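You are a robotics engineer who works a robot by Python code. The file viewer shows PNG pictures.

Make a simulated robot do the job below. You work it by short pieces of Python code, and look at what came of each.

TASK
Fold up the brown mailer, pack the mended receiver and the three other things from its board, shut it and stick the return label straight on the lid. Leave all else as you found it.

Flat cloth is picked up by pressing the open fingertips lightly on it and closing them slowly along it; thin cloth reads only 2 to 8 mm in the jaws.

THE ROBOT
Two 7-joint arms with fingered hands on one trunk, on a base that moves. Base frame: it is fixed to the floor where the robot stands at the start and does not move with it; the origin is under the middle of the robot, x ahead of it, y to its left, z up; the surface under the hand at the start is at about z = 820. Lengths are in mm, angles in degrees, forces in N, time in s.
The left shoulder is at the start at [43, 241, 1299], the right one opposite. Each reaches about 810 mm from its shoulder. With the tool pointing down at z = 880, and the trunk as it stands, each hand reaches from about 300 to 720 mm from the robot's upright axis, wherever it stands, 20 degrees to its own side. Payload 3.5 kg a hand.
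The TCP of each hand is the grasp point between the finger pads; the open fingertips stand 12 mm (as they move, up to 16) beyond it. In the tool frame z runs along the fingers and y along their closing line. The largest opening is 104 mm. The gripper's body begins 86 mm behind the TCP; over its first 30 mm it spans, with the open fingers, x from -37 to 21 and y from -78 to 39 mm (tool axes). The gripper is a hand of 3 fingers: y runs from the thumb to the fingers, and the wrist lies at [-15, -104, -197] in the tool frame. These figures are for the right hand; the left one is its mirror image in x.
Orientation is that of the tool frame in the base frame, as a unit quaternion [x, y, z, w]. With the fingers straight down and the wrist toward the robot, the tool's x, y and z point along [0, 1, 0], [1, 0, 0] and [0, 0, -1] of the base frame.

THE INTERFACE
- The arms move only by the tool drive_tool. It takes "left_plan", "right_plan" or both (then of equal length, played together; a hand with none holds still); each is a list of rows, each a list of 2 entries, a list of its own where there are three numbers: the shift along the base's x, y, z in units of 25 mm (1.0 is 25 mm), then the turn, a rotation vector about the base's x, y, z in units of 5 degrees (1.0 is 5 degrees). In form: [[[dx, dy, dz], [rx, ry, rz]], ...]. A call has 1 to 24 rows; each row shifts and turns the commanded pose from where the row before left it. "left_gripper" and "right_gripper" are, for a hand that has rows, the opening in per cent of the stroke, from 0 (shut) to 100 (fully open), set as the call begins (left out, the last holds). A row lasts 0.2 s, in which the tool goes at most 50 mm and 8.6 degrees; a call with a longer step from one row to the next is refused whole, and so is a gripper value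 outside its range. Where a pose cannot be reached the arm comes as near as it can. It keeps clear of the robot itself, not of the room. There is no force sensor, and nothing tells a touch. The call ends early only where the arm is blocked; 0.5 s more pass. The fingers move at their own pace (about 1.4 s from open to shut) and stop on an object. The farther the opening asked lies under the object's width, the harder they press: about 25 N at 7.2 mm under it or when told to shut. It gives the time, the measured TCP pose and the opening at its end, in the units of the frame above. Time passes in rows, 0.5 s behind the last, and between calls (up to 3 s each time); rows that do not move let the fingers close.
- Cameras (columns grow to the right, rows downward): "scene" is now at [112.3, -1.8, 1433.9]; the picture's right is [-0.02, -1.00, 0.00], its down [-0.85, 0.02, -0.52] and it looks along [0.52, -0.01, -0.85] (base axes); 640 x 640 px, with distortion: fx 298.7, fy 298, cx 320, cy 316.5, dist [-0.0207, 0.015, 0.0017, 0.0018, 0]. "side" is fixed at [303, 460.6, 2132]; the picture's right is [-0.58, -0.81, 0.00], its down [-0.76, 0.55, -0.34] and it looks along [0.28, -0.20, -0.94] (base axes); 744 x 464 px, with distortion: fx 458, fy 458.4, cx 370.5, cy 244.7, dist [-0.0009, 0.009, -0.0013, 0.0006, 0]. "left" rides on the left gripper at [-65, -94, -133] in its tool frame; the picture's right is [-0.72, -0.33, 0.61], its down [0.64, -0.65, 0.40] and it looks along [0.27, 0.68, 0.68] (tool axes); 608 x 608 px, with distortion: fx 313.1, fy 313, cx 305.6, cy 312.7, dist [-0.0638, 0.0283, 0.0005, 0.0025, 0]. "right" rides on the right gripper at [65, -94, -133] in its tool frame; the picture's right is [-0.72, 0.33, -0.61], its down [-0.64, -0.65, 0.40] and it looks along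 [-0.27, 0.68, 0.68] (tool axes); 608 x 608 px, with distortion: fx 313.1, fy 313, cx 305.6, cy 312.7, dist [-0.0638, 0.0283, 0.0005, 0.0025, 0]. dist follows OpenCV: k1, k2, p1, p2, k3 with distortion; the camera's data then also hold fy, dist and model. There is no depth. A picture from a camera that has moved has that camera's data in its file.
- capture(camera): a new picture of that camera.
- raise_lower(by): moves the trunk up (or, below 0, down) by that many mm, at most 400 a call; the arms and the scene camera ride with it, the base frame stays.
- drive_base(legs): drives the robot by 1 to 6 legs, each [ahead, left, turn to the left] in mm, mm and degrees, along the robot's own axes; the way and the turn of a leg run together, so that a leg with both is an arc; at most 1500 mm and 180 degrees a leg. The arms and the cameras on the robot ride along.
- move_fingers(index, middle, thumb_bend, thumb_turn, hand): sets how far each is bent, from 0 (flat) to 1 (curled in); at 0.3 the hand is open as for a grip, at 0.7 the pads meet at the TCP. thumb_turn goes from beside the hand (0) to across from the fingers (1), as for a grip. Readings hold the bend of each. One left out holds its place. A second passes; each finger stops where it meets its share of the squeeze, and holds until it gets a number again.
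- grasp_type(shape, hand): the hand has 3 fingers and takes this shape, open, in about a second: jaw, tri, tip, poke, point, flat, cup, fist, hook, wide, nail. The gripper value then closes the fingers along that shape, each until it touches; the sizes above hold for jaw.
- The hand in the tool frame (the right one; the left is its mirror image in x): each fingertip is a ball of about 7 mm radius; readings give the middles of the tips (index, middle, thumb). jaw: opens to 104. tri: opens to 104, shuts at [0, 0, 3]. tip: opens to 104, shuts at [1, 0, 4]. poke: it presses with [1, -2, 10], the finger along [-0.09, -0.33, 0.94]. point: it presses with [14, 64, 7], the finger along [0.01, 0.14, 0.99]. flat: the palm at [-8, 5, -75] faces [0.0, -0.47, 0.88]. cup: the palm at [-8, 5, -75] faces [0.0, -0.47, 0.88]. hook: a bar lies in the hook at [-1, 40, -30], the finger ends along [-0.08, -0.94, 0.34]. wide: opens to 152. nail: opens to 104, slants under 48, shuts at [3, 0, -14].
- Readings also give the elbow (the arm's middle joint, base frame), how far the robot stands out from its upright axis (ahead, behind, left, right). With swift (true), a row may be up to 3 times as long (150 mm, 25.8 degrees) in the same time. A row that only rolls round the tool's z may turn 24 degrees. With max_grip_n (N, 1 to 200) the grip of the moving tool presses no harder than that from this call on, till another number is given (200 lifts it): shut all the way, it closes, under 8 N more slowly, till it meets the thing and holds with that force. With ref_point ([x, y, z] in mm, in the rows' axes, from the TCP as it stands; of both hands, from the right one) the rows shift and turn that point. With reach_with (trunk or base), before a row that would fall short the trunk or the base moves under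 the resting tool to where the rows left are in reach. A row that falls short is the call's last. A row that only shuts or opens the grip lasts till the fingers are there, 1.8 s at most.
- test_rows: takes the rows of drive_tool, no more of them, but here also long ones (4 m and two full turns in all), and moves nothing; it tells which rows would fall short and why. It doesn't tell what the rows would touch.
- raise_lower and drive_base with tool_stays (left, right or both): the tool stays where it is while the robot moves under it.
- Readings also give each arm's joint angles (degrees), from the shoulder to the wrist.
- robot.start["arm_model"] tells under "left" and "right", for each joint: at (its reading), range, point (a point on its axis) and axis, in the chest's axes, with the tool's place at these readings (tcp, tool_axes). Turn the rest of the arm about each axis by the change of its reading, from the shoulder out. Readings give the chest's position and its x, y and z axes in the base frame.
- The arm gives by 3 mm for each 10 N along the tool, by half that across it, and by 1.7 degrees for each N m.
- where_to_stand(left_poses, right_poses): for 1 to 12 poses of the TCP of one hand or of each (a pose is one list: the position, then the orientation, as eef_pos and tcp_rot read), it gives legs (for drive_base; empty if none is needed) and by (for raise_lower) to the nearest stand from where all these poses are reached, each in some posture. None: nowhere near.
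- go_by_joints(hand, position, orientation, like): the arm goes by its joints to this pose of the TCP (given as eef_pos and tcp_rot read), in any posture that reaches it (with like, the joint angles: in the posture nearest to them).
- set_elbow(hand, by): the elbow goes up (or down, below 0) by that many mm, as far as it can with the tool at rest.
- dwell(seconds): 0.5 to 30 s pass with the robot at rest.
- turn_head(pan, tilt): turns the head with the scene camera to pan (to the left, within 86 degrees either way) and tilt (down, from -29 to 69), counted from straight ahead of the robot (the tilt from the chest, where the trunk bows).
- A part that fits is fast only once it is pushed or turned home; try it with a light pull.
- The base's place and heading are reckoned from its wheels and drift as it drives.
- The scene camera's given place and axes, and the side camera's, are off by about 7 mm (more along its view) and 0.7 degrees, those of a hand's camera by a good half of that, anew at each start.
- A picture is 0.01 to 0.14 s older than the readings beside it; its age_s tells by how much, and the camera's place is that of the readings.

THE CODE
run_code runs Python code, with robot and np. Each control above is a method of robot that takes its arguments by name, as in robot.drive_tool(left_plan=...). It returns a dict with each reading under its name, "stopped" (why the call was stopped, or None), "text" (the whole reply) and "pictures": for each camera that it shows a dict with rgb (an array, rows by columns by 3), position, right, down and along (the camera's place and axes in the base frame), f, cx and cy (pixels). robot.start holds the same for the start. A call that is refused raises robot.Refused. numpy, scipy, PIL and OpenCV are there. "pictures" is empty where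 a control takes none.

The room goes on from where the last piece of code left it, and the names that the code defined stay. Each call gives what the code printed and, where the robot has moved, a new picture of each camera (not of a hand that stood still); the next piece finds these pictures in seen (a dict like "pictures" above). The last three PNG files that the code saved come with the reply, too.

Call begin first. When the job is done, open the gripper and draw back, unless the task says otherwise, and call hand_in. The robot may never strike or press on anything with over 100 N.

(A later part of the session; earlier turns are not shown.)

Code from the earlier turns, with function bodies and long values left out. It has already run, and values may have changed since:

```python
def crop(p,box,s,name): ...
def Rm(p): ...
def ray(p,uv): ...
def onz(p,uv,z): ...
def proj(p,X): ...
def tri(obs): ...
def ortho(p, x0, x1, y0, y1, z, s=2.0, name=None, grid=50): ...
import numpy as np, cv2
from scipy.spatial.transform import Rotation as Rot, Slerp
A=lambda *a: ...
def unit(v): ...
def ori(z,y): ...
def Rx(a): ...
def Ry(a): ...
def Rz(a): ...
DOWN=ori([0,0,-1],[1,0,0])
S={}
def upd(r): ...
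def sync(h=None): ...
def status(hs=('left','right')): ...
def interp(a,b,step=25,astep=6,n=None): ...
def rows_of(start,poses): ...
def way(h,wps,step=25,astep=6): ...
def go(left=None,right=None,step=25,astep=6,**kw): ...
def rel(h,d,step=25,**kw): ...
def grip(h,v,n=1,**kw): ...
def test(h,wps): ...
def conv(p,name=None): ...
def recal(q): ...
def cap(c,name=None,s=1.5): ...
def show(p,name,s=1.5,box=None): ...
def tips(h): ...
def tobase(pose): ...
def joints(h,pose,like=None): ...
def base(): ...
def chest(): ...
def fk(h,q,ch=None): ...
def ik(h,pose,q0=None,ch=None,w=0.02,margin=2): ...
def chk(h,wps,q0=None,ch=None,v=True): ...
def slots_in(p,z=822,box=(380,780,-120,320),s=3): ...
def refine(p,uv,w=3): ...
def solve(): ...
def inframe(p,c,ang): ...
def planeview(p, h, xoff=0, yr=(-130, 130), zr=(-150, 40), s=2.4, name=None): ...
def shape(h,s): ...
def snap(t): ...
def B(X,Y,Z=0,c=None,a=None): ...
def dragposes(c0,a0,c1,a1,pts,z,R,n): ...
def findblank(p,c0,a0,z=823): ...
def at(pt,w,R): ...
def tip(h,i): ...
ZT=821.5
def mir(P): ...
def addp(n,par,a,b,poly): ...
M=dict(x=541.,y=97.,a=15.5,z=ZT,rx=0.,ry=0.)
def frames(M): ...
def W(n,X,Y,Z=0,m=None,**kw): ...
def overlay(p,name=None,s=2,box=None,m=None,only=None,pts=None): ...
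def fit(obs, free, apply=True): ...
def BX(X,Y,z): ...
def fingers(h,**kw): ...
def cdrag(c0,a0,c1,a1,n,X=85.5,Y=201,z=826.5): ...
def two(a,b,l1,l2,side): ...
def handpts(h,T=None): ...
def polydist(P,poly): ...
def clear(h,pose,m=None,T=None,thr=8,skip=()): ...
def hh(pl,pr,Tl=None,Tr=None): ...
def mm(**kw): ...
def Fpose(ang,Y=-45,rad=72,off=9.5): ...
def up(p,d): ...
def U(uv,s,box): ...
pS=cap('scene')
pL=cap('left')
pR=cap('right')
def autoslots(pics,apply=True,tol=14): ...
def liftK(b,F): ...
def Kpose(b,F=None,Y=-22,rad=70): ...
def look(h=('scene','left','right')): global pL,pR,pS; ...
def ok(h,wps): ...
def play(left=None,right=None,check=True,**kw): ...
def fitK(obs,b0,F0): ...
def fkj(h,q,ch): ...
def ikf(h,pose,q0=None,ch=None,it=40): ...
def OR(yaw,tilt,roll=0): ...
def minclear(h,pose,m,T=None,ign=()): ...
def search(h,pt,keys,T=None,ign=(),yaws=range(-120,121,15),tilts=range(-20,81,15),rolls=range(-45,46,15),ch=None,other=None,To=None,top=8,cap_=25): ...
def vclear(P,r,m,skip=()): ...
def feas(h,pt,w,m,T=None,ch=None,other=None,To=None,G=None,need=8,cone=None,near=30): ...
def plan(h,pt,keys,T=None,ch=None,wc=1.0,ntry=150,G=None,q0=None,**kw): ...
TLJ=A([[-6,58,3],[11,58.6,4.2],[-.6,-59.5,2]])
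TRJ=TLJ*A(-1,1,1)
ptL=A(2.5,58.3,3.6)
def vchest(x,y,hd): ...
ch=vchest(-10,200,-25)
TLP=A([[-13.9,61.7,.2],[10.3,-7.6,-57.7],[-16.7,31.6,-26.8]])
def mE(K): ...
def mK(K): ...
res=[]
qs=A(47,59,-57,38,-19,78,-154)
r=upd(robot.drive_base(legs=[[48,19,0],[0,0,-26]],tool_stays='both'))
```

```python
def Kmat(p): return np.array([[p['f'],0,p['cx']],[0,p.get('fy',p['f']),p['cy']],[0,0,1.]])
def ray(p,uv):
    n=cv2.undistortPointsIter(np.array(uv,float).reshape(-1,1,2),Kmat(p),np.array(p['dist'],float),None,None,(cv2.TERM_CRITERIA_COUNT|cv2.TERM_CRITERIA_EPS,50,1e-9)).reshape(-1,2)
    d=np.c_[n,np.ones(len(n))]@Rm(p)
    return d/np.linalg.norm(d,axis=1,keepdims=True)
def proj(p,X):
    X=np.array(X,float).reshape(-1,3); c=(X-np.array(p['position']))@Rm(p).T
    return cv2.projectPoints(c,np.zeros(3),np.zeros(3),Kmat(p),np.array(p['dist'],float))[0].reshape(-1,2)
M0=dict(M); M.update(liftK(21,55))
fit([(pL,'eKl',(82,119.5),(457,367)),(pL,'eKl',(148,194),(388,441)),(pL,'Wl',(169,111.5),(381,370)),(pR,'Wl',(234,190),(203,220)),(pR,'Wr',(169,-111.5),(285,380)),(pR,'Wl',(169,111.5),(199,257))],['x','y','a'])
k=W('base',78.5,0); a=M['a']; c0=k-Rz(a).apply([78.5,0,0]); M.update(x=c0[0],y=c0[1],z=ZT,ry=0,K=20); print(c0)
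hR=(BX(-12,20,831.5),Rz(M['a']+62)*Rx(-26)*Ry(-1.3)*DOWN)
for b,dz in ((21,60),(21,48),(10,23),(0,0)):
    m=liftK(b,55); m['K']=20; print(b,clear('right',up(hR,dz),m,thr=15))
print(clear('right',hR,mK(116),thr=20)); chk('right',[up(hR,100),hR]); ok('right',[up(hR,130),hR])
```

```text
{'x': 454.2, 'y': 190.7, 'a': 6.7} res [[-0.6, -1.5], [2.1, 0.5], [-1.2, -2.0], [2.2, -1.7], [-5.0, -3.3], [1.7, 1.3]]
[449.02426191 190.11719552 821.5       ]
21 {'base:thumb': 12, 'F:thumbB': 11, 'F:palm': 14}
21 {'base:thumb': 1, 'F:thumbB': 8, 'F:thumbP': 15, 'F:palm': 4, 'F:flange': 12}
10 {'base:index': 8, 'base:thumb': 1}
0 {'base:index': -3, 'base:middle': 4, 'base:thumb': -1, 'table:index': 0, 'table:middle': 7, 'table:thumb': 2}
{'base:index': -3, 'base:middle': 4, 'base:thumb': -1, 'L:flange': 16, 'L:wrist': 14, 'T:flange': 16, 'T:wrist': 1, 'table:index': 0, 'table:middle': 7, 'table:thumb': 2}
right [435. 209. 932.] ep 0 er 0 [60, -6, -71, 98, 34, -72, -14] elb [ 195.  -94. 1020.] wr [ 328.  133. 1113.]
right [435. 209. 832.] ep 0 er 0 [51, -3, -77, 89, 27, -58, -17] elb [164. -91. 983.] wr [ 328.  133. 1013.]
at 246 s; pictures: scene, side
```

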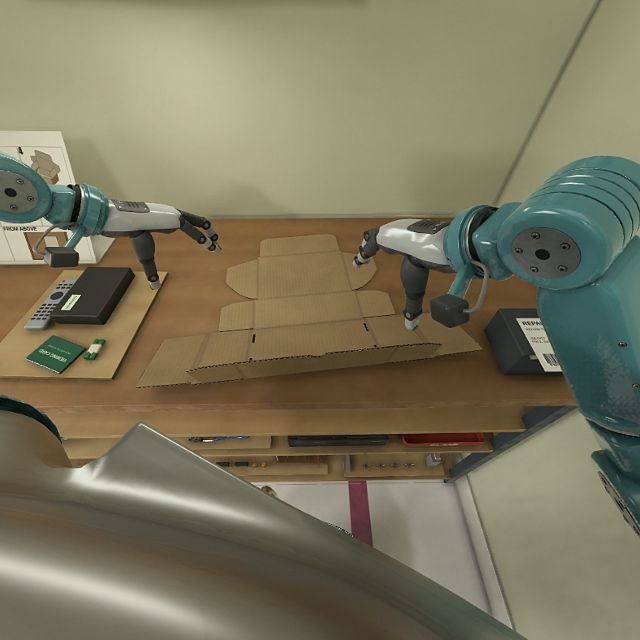

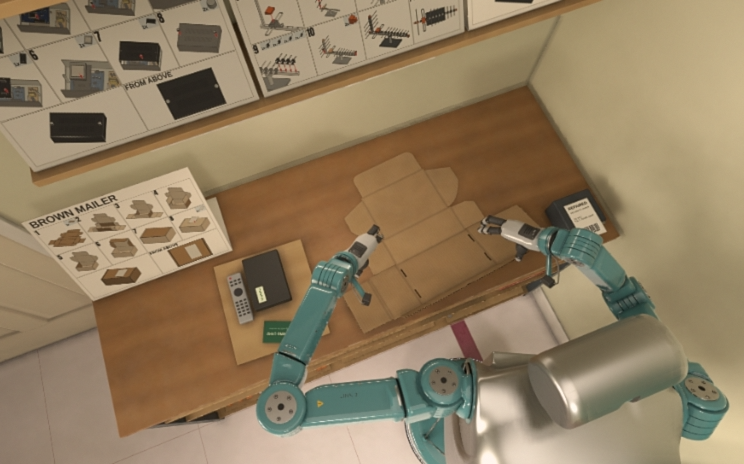

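```python
hR=(BX(-14,22,831),Rz(M['a']+60)*Rx(-29)*Ry(-2.5)*DOWN)
go(left=(A(520,460,1030),None),quiet=True)
go(right=[up(hR,(10,0,150)),up(hR,(10,0,70))],quiet=True)
go(right=[up(hR,(4,0,30)),up(hR,8)],step=7,quiet=True); go(right=hR,step=3); print(tips('right').round(1))
autoslots(look()); bx=(120,160,500,420); overlay(pS,'b.png',3,bx); overlay(pL,'a.png',1.5)
```

```text
right p [430.6 210.6 833.2] z [ 0.46 -0.15 -0.87] y [0.37 0.93 0.04] err [-1.9  0.3  2.2] [-0.1 -0.1  0.3] w 104.0 jaw q [64, -2, -93, 92, 25, -52, 4] elb [ 193. -114. 1028.]
[[448.6 266.5 829.5]
 [463.9 262.2 837.3]
 [409.8 154.2 831.2]]
pose [450.5 186.5   7.5] n 4 res 4.7
at 254 s; pictures: scene, right, left, side, b.png, a.png
```

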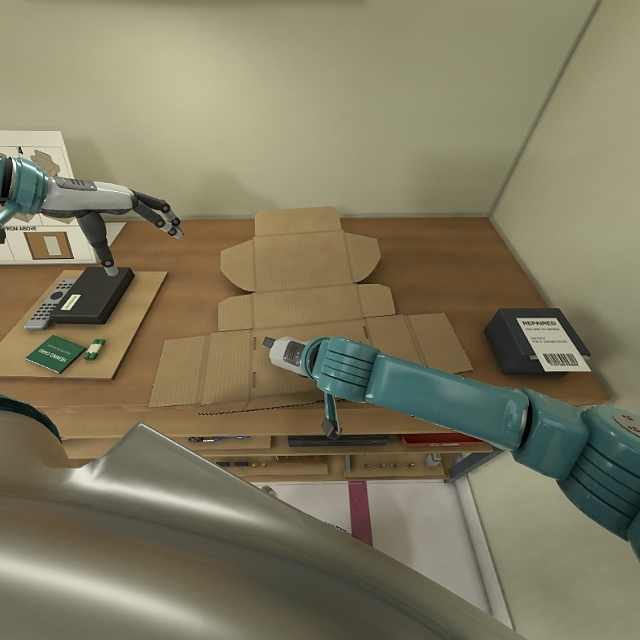

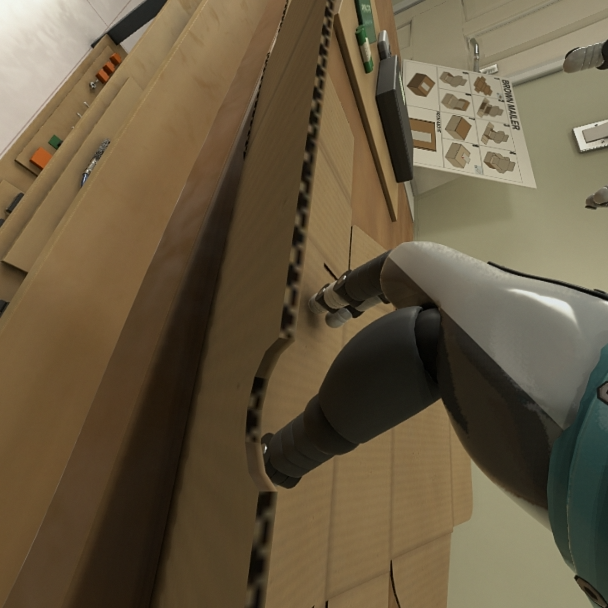

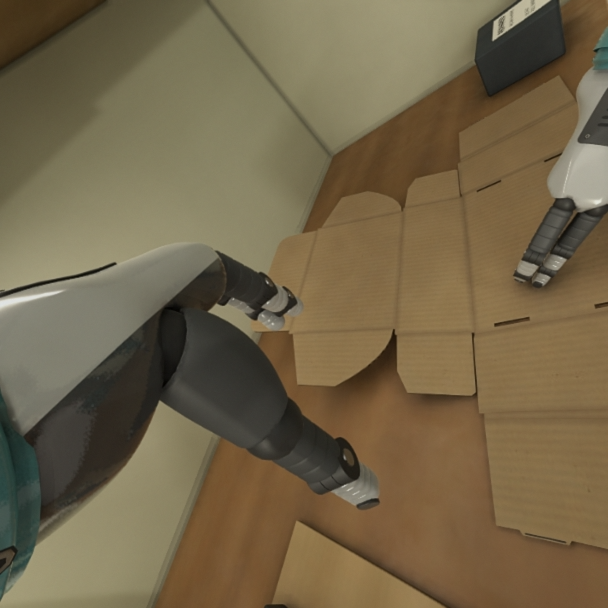

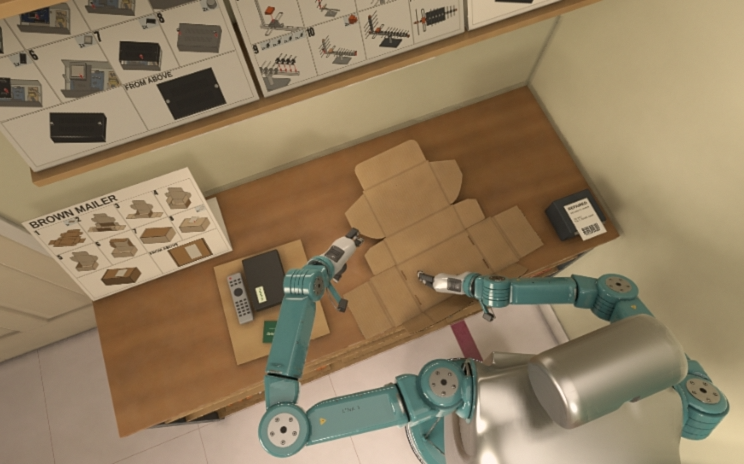

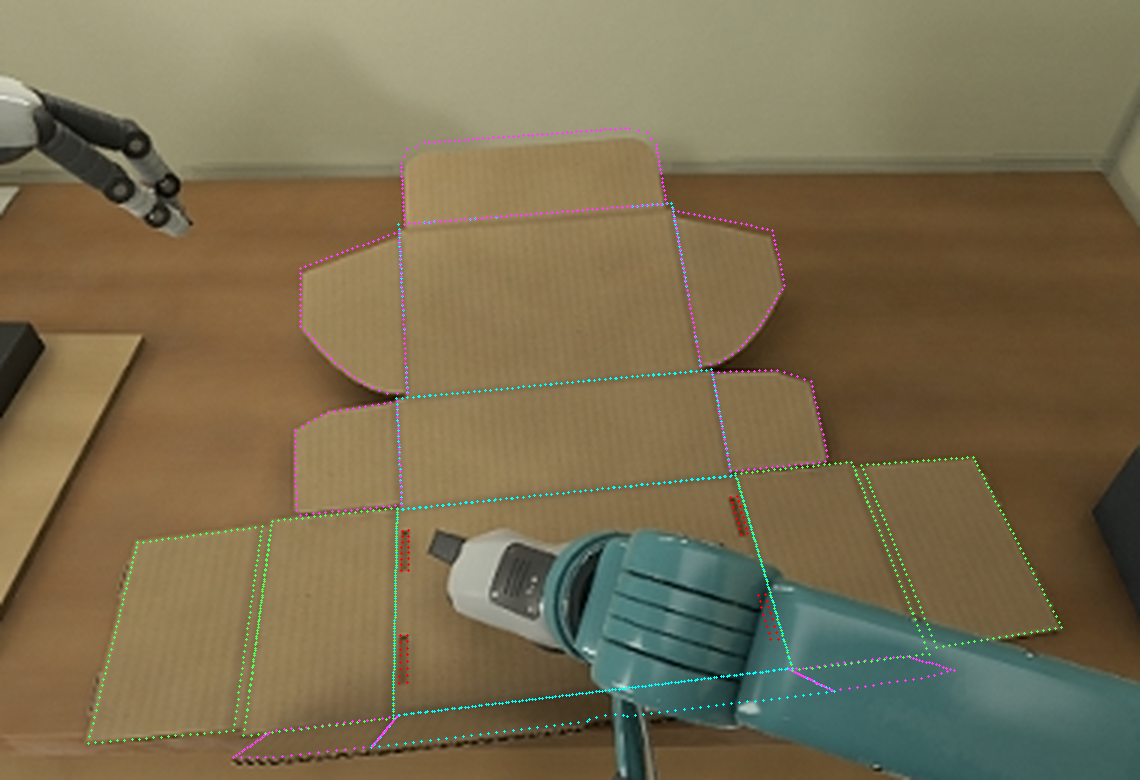

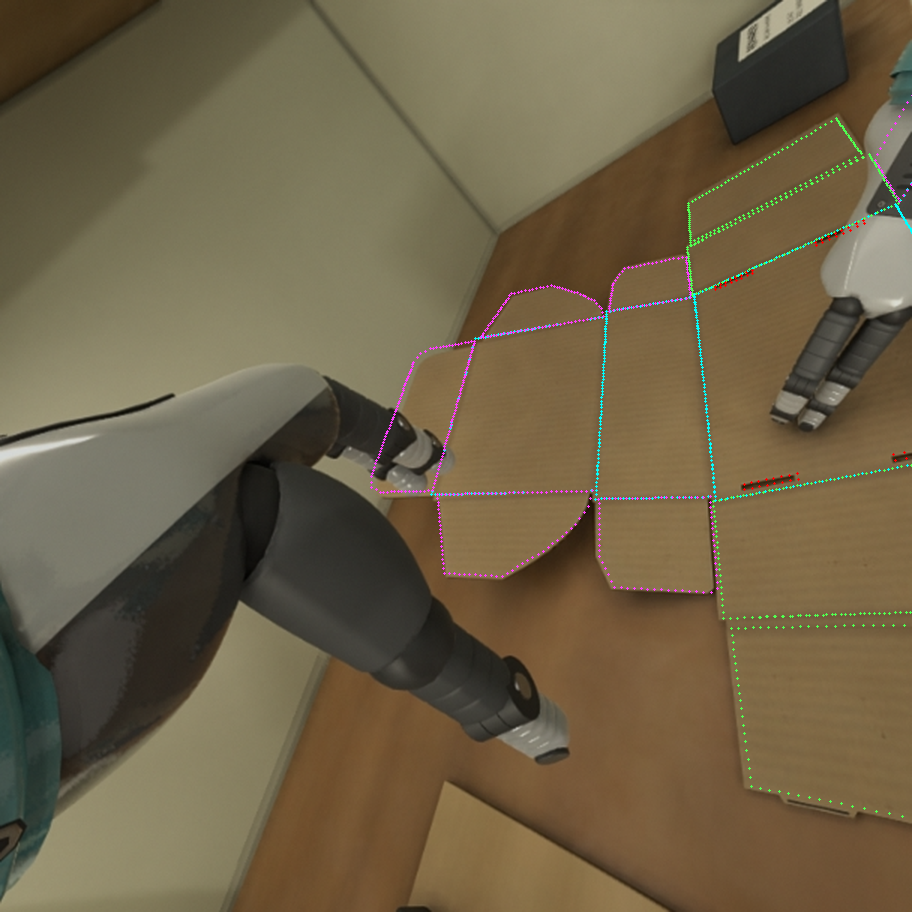

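```python
def mK(k): return mm(K=k,L=np.interp(k,[19,45,90],[-1.5,9,13]),Wl=np.interp(k,[19,45],[0,-12]))
R0=ori((-0.27,-0.94,0.19),(0.55,-0.31,-0.77))
Yax=Rz(M['a']).apply([0,1,0])
def Wpose(k,X=240,Y=148,off=10.5,m=None):
    R=Rot.from_rotvec(-Yax*(k-19)*0.55,degrees=True)*R0
    return at(ptL,W('Wl',X,Y,-off,m=m or mK(k)),R)
q=A(47,59,-57,38,-19,78,-154); ch=chest()
w0=Wpose(19,off=20); wpre=up(w0,(-22,75,0)); whigh=up(wpre,(-25,10,150))
for nm,p,m in [('high',whigh,mK(19)),('pre',wpre,mK(19)),('w0',w0,mK(19))]+[(k,Wpose(k),mK(k)) for k in (19,45,70,95,118)]:
    q,e,pts=ikf('left',p,q,ch); print(nm,p[0].round(),clear('left',p,m,TLJ,thr=12),round(e),q.round().astype(int).tolist(),pts[3].round(),hh(p,hR))
    if nm=='high': qh=q.copy()
def jpath(h,q1,T=None):
    q0=A(S['r'][h+'_joint angles']); P,r,lab=handpts(h,T); ch=chest(); lo=[];
    for t in np.linspace(0,1,15):
        p,R,pts,_=fkj(h,q0*(1-t)+q1*t,ch); X=p+P@R.T; lo.append((X.min(0),X.max(0),pts[3]))
    print('hand min',np.min([a[0] for a in lo],0).round(),'max',np.max([a[1] for a in lo],0).round(),'elb min',np.min([a[2] for a in lo],0).round())
print(S['r']['left_joint angles']); jpath('left',qh)
```

```text
high [ 591.  471. 1049.] {} 1 [40, 87, -53, 61, -9, 80, -147] [ 311.  649. 1170.] (263, 'middle', 'middleP')
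pre [616. 461. 899.] {'table:middleP': 11, 'table:middle': 11} 7 [48, 57, -57, 18, -20, 94, -160] [ 372.  555. 1063.] (234, 'middle', 'middle')
w0 [638. 386. 899.] {'Wl:index': 9, 'table:middleP': 11, 'table:middle': 11} 0 [51, 54, -58, 27, -22, 84, -156] [ 382.  539. 1060.] (206, 'thumb', 'middleP')
19 [635. 385. 908.] {'Wl:indexP': 3, 'Wl:index': -1, 'Wl:middle': 5} 0 [49, 57, -57, 34, -21, 81, -154] [ 374.  556. 1066.] (205, 'middle', 'middle')
45 [588. 376. 971.] {'Wl:indexP': 3, 'Wl:index': 3, 'Wl:middleP': 7, 'Wl:middle': 2} 0 [31, 80, -50, 75, -7, 57, -166] [ 318.  639. 1134.] (190, 'middle', 'middle')
70 [ 520.  367. 1002.] {'Wl:indexP': 7, 'Wl:index': 4, 'Wl:middleP': 7, 'Wl:middle': 0} 3 [131, 106, -144, 101, -18, 45, -169] [ 239.  677. 1138.] (157, 'middle', 'middleP')
95 [ 443.  357. 1001.] {'Wl:indexP': 10, 'Wl:index': 6, 'Wl:middleP': 6, 'Wl:middle': -2} 0 [131, 127, -138, 119, -39, 44, -169] [ 144.  673. 1083.] (120, 'middle', 'middleP')
118 [378. 349. 972.] {'Wl:index': 7, 'Wl:middleP': 5, 'Wl:middle': -3} 21 [134, 144, -138, 129, -58, 49, -169] [  74.  640. 1040.] (83, 'middle', 'palm')
[88.0, 114.0, -81.4, 119.7, 113.6, -44.3, -28.1]
hand min [387. 413. 989.] max [ 767.  691. 1247.] elb min [ 187.  649. 1170.]
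at 254 s; pictures: none, as the robot has not moved
```

```python
def localgrid(R,ang,n=2500,seed=0):
    rs=np.random.RandomState(seed); v=rs.randn(n,3); v=v/np.linalg.norm(v,axis=1,keepdims=True)*ang*rs.rand(n,1)**(1/3)
    return Rot.from_rotvec(v,degrees=True)*R
G=localgrid(ori((-0.5,-0.85,0),(0.5,-0.3,-0.8)),50,4000)
ks=(19,45,70,95,118)
keys=[(W('Wl',236,148,-20,m=mK(19)),mK(19))]+[(W('Wl',238,148,-10.5,m=mK(k)),mK(k)) for k in ks[1:]]
Rs=plan('left',ptL,keys,TLJ,G=G,need=5,near=70,q0=A(60,65,-80,50,145,-80,35),other=hR)
```

```text
245 150 | 487 150 | 1438 150 | 1224 150 | 682 150 | 
z [-0.28 -0.96 -0.02] y [ 0.35 -0.08 -0.93] cl 22 [65, 61, -77, 41, 149, -76, 47]
z [-0.47 -0.88 -0.04] y [ 0.43 -0.19 -0.88] cl 21 [71, 72, -76, 60, 145, -79, 46]
z [-0.68 -0.72 -0.11] y [ 0.43 -0.27 -0.86] cl 34 [76, 76, -74, 72, 140, -87, 45]
z [-0.84 -0.54 -0.11] y [ 0.38 -0.43 -0.82] cl 41 [73, 81, -74, 85, 142, -89, 37]
z [-0.9  -0.41 -0.15] y [ 0.36 -0.5  -0.79] cl 54 [69, 86, -74, 98, 140, -84, 31]
at 254 s; pictures: none, as the robot has not moved
```

```python
SLK=Slerp(ks,Rot.concatenate(Rs))
def Wpose(k,X=238,Y=148,off=10.5,m=None): return at(ptL,W('Wl',X,Y,-off,m=m or mK(k)),SLK(np.clip(k,19,118)))
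w0=Wpose(19,off=21); wpre=up(w0,(-16,62,0)); whigh=up(wpre,(-35,5,140))
for nm,p in (('high',whigh),('mid',up(wpre,(-10,0,45))),('pre',wpre),('w0',w0)): print(nm,clear('left',p,mK(19),TLJ,thr=14))
path=way('left',[whigh,wpre,w0])+[Wpose(k) for k in np.arange(19,119,9)]
if ok('left',path):
    go(left=whigh,lg=100); go(left=wpre,step=15); go(left=w0,step=10)
look(); overlay(pL,'a.png',1.5,m=mK(19))
```

```text
high {}
mid {}
pre {}
w0 {'Wl:indexP': 4, 'Wl:index': 8, 'Wl:middleP': 13, 'Wl:middle': 14}
left p [ 598.8  438.3 1048.1] z [-0.28 -0.96 -0.02] y [ 0.35 -0.08 -0.93] err [ 1.4 -0.4  1. ] [-0.1 -0.1 -0.1] w 103.0 jaw q [74, 85, -74, 67, 146, -82, 61] elb [ 327.  638. 1181.]
left p [631.7 434.2 907.8] z [-0.27 -0.96 -0.02] y [ 0.35 -0.08 -0.93] err [-0.7  0.5  0.7] [-0.  -0.   0.2] w 103.0 jaw q [59, 62, -66, 31, 144, -86, 42] elb [ 387.  565. 1101.]
left p [647.8 371.9 909.2] z [-0.27 -0.96 -0.02] y [ 0.35 -0.08 -0.93] err [-0.6  0.2  2.1] [ 0.  -0.   0.2] w 103.0 jaw q [60, 60, -66, 40, 142, -78, 49] elb [ 388.  552. 1098.]
at 263 s; pictures: scene, right, left, side, a.png
```

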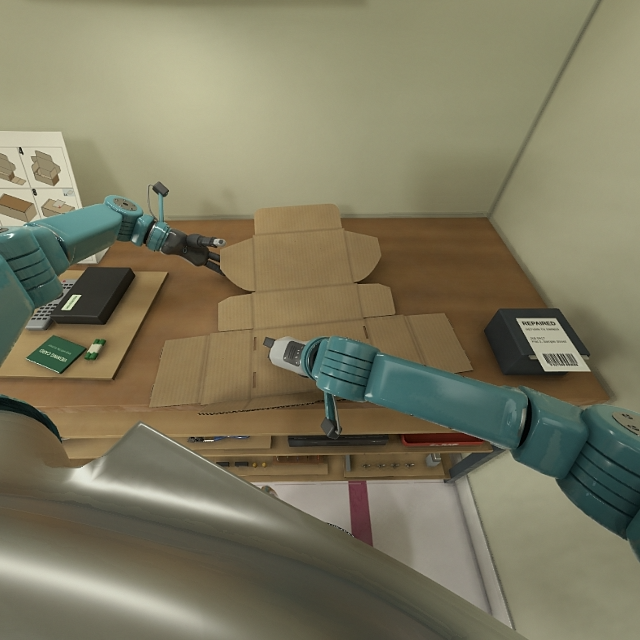

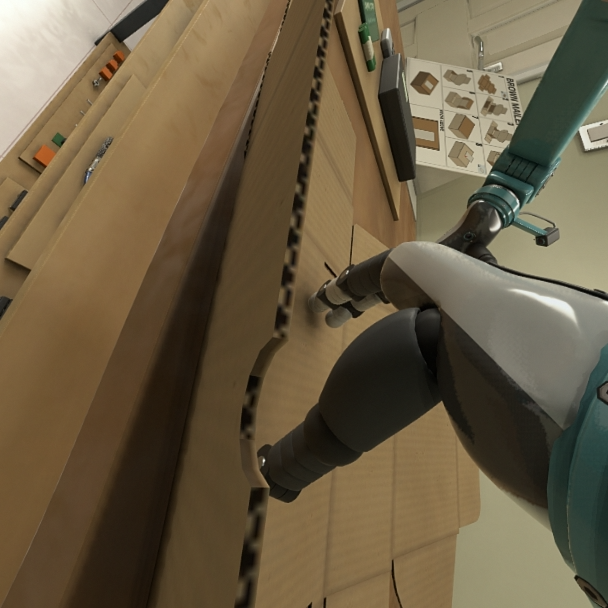

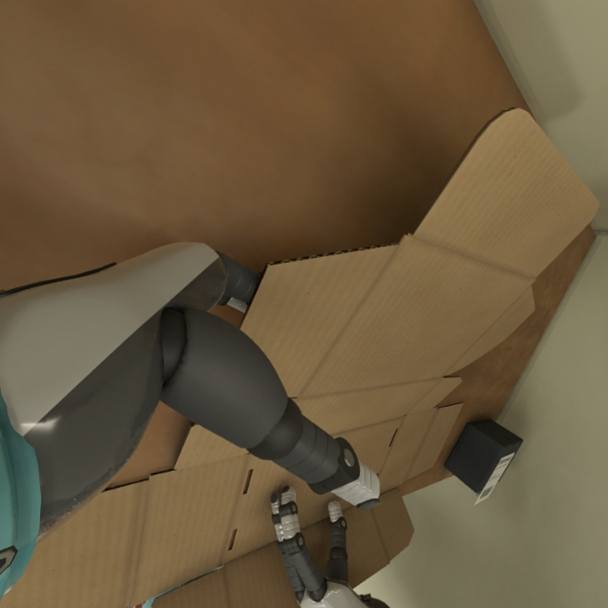

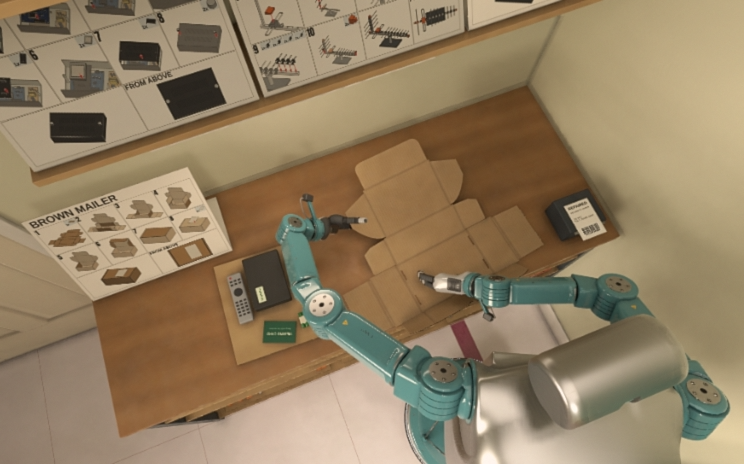

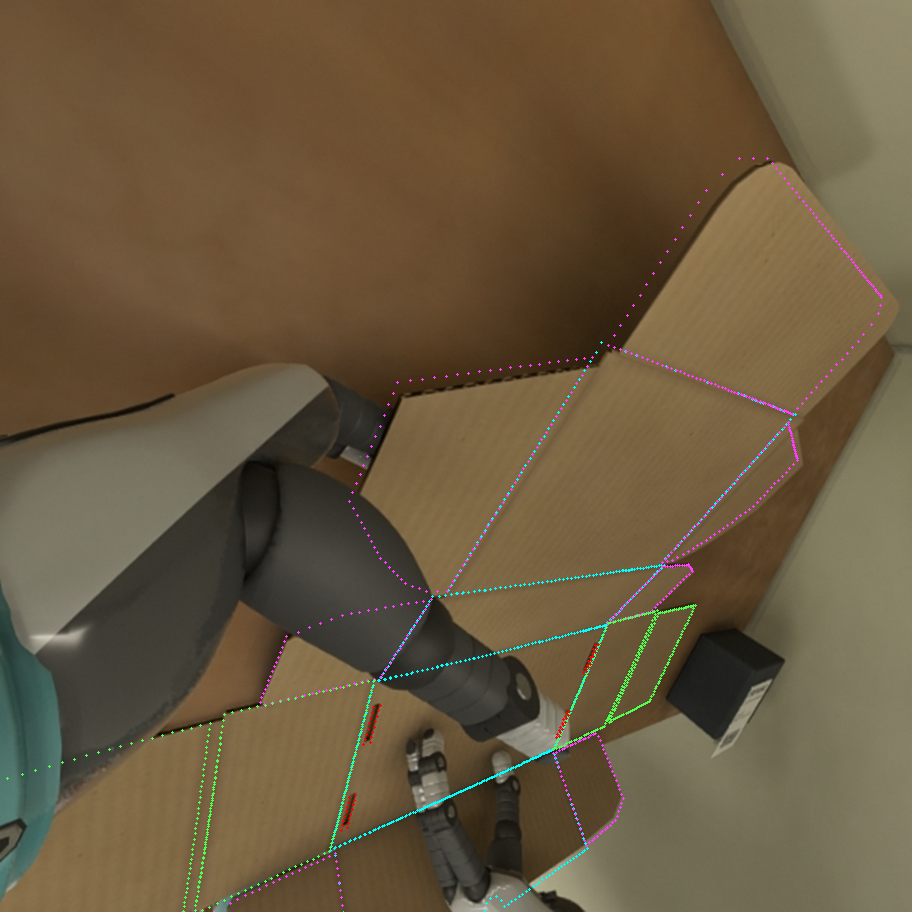

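```python
hR=up(hR,-2.5); go(right=hR,step=3); print(tips('right').round(1))
play(left=[Wpose(k) for k in np.arange(19,76,4)]); status(['right'])
look(); overlay(pS,'b.png',3,bx,m=mK(75)); overlay(pL,'a.png',1.5,m=mK(75))
```

```text
right p [429.7 210.4 832.8] z [ 0.46 -0.16 -0.87] y [0.37 0.93 0.03] err [-2.8  0.1  4.3] [-0.8 -0.   0.2] w 91.1 jaw q [64, -2, -93, 92, 25, -52, 4] elb [ 198. -112. 1031.]
[[448.4 265.9 829. ]
 [463.1 262.  836.3]
 [409.8 156.3 831.3]]
left p [ 533.5  366.9 1030.5] z [-0.71 -0.69 -0.1 ] y [ 0.42 -0.31 -0.85] err [0.5 1.7 2.2] [-0.1 -0.1  0.2] w 100.6 jaw q [65, 76, -60, 74, 137, -89, 45] elb [ 353.  616. 1157.]
right p [431.5 212.5 836.2] z [ 0.47 -0.15 -0.87] y [0.37 0.93 0.04] err [-1.   2.2  7.7] [ 0.  -0.2  0.2] w 90.2 jaw q [64, -2, -93, 92, 25, -52, 4] elb [ 196. -115. 1029.]
at 269 s; pictures: scene, left, side, b.png, a.png
```

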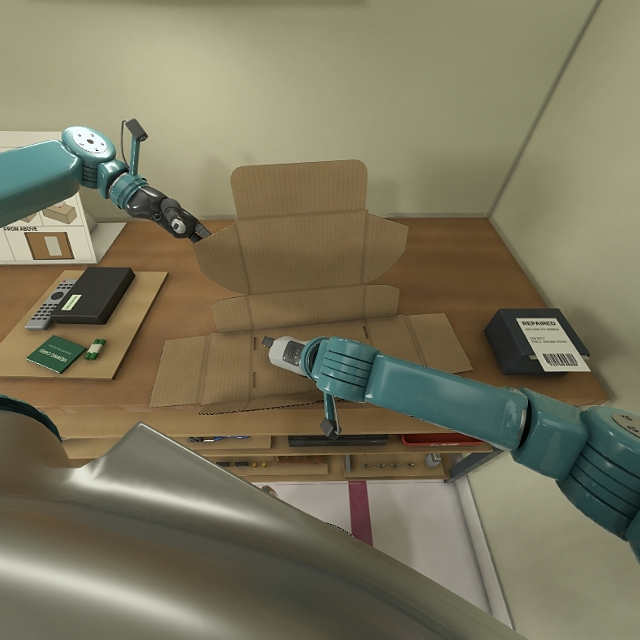

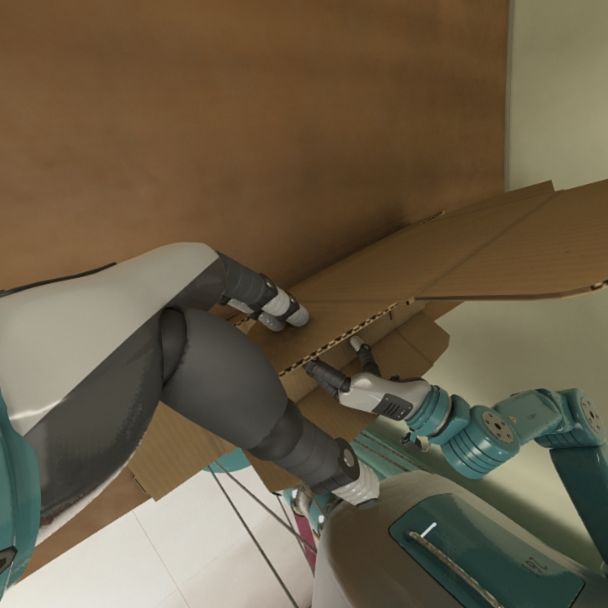

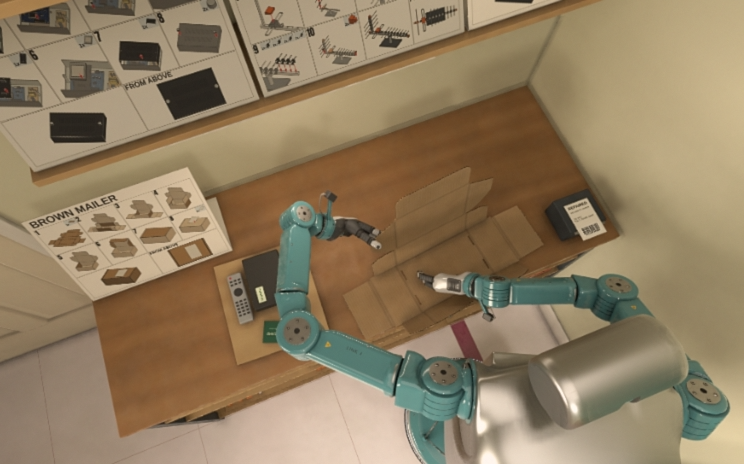

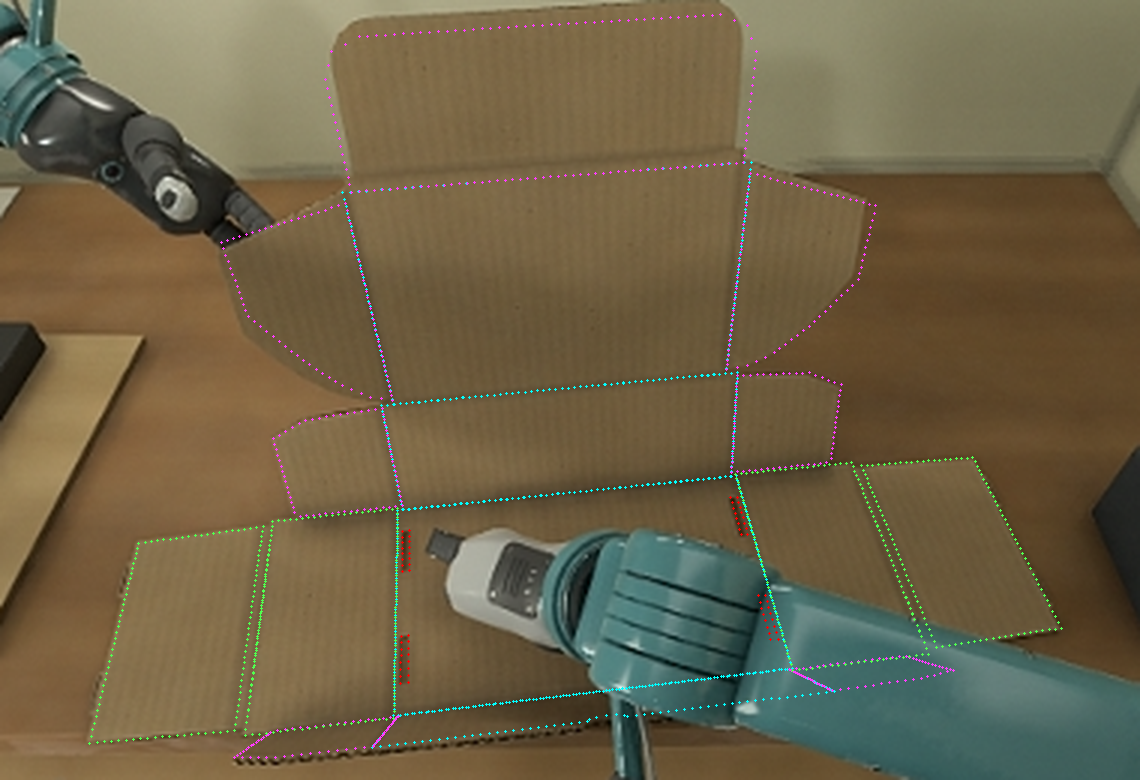

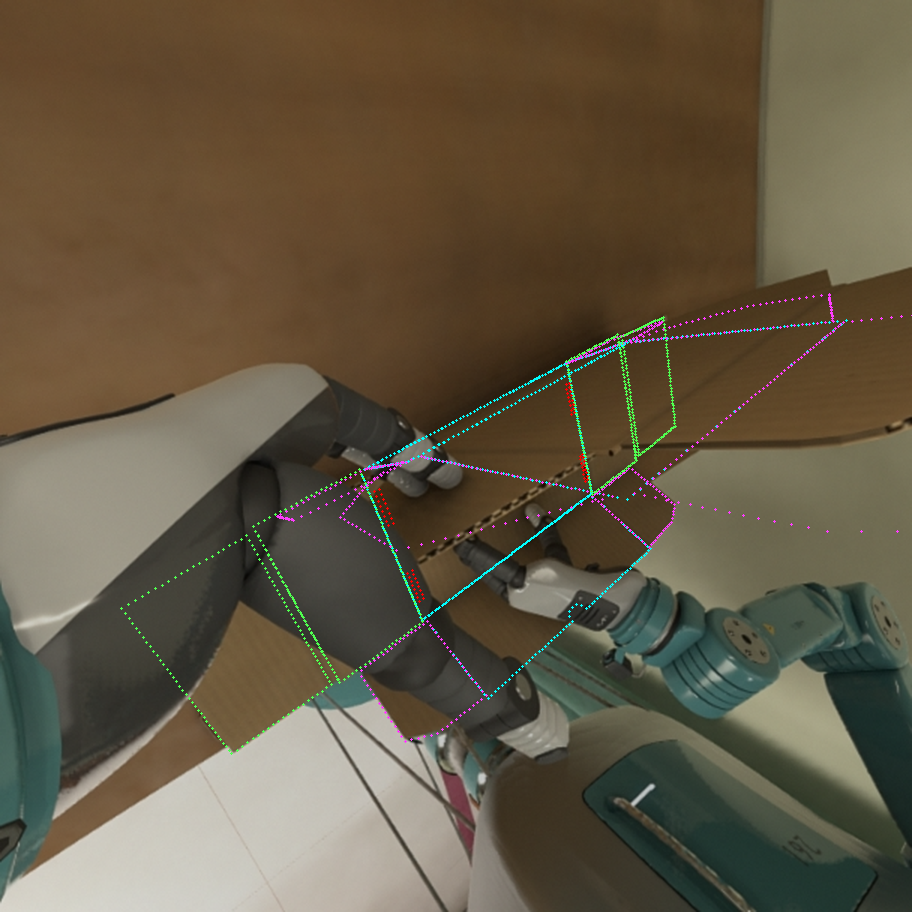

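```python
def mK(k): return mm(K=k,L=np.interp(k,[19,45,75,116],[-1.5,4,5,9]),Wl=np.interp(k,[19,45],[0,8]))
play(left=[Wpose(k) for k in np.arange(76,117,4)]); status(['right'])
look(); overlay(pS,'b.png',3,bx,m=mK(116))
p116=pL; overlay(pL,'c.png',1.5,m=mK(116))
play(left=[Wpose(k) for k in np.arange(112,71,-5)])
look(); overlay(pL,'a.png',1.5,m=mm(K=90,L=0,Wl=0))
```

```text
left p [ 417.2  362.8 1011.1] z [-0.89 -0.43 -0.14] y [ 0.36 -0.49 -0.79] err [ 0.1 -0.3  0.8] [ 0.  -0.1  0.3] w 103.8 jaw q [56, 87, -62, 98, 140, -84, 31] elb [ 318.  646. 1177.]
right p [431.5 212.4 835.1] z [ 0.47 -0.15 -0.87] y [0.37 0.93 0.04] err [-1.   2.1  6.6] [-0.2 -0.2  0.1] w 89.5 jaw q [64, -2, -93, 92, 24, -52, 4] elb [ 199. -115. 1028.]
left p [ 535.4  370.4 1028.9] z [-0.69 -0.71 -0.11] y [ 0.43 -0.29 -0.86] err [-0.7  1.7  3.6] [-0.  -0.1  0.2] w 103.3 jaw q [65, 77, -62, 74, 138, -88, 46] elb [ 351.  620. 1162.]
at 277 s; pictures: scene, side, b.png, c.png, a.png
```

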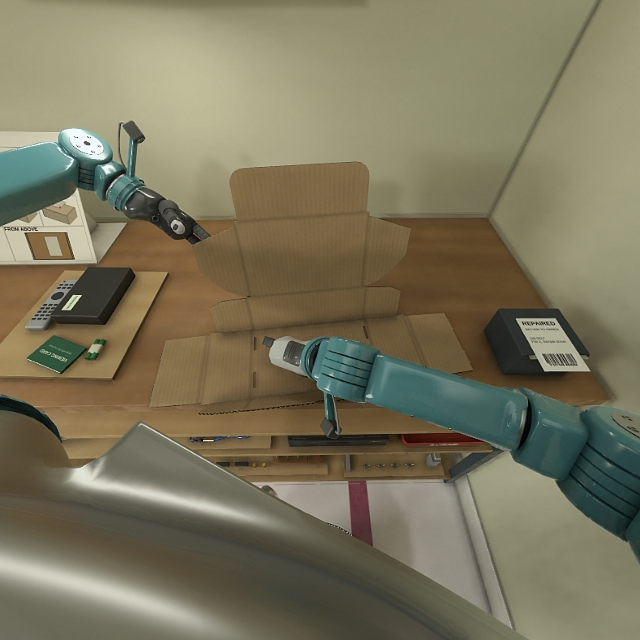

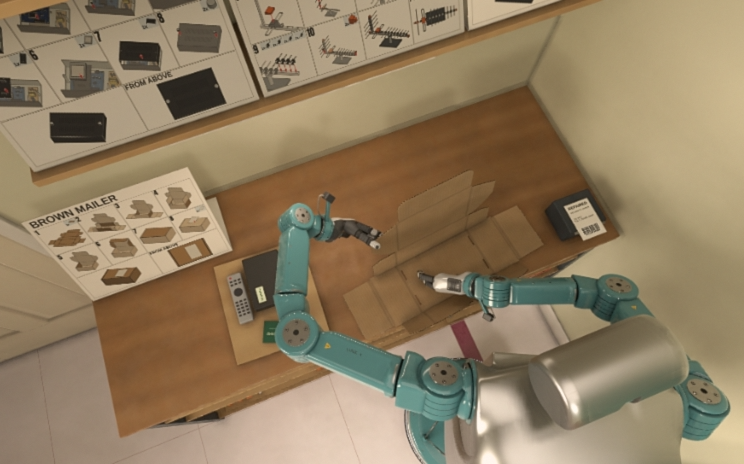

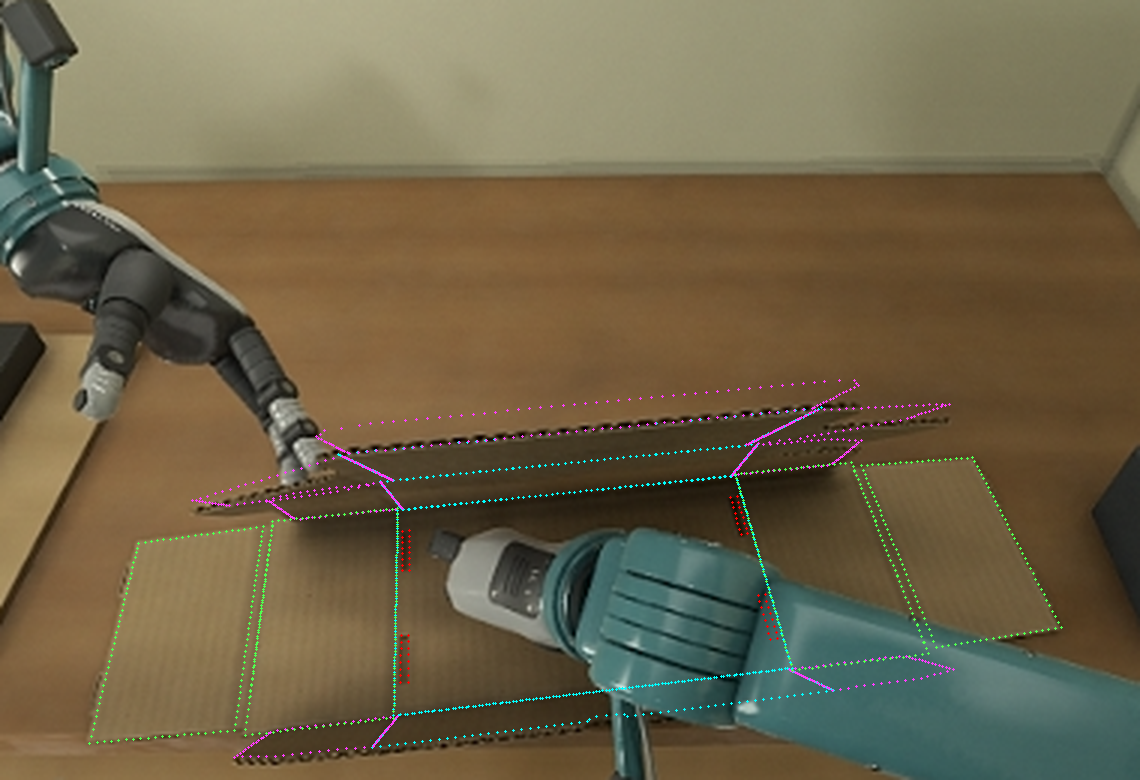

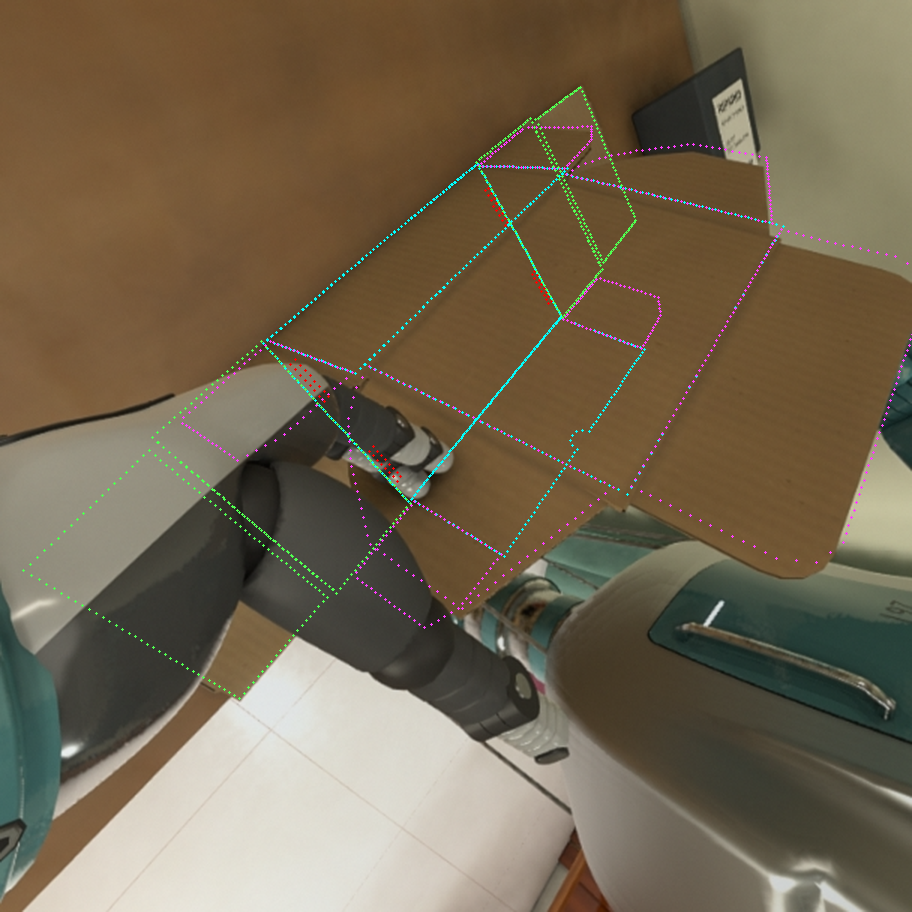

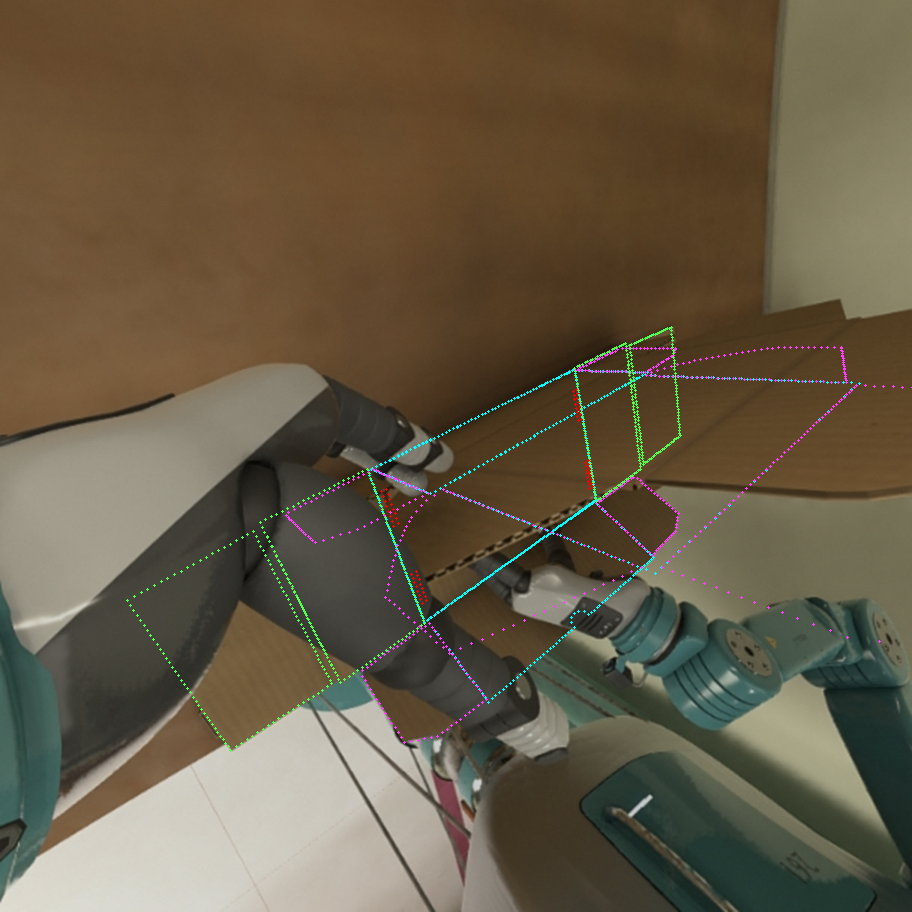

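```python
play(left=[Wpose(k) for k in (68,63)],quiet=True)
look(); a_=pS
upd(robot.dwell(seconds=10)); look()
print(np.abs(a_['rgb'][150:300,190:420].astype(int)-pS['rgb'][150:300,190:420]).mean())
M.update(K=82,L=0,Wl=0); overlay(pS,'b.png',4,(170,140,450,360)); overlay(pL,'a.png',1.5)
```

```text
0.8523864734299517
at 290 s; pictures: scene, left, side, b.png, a.png
```

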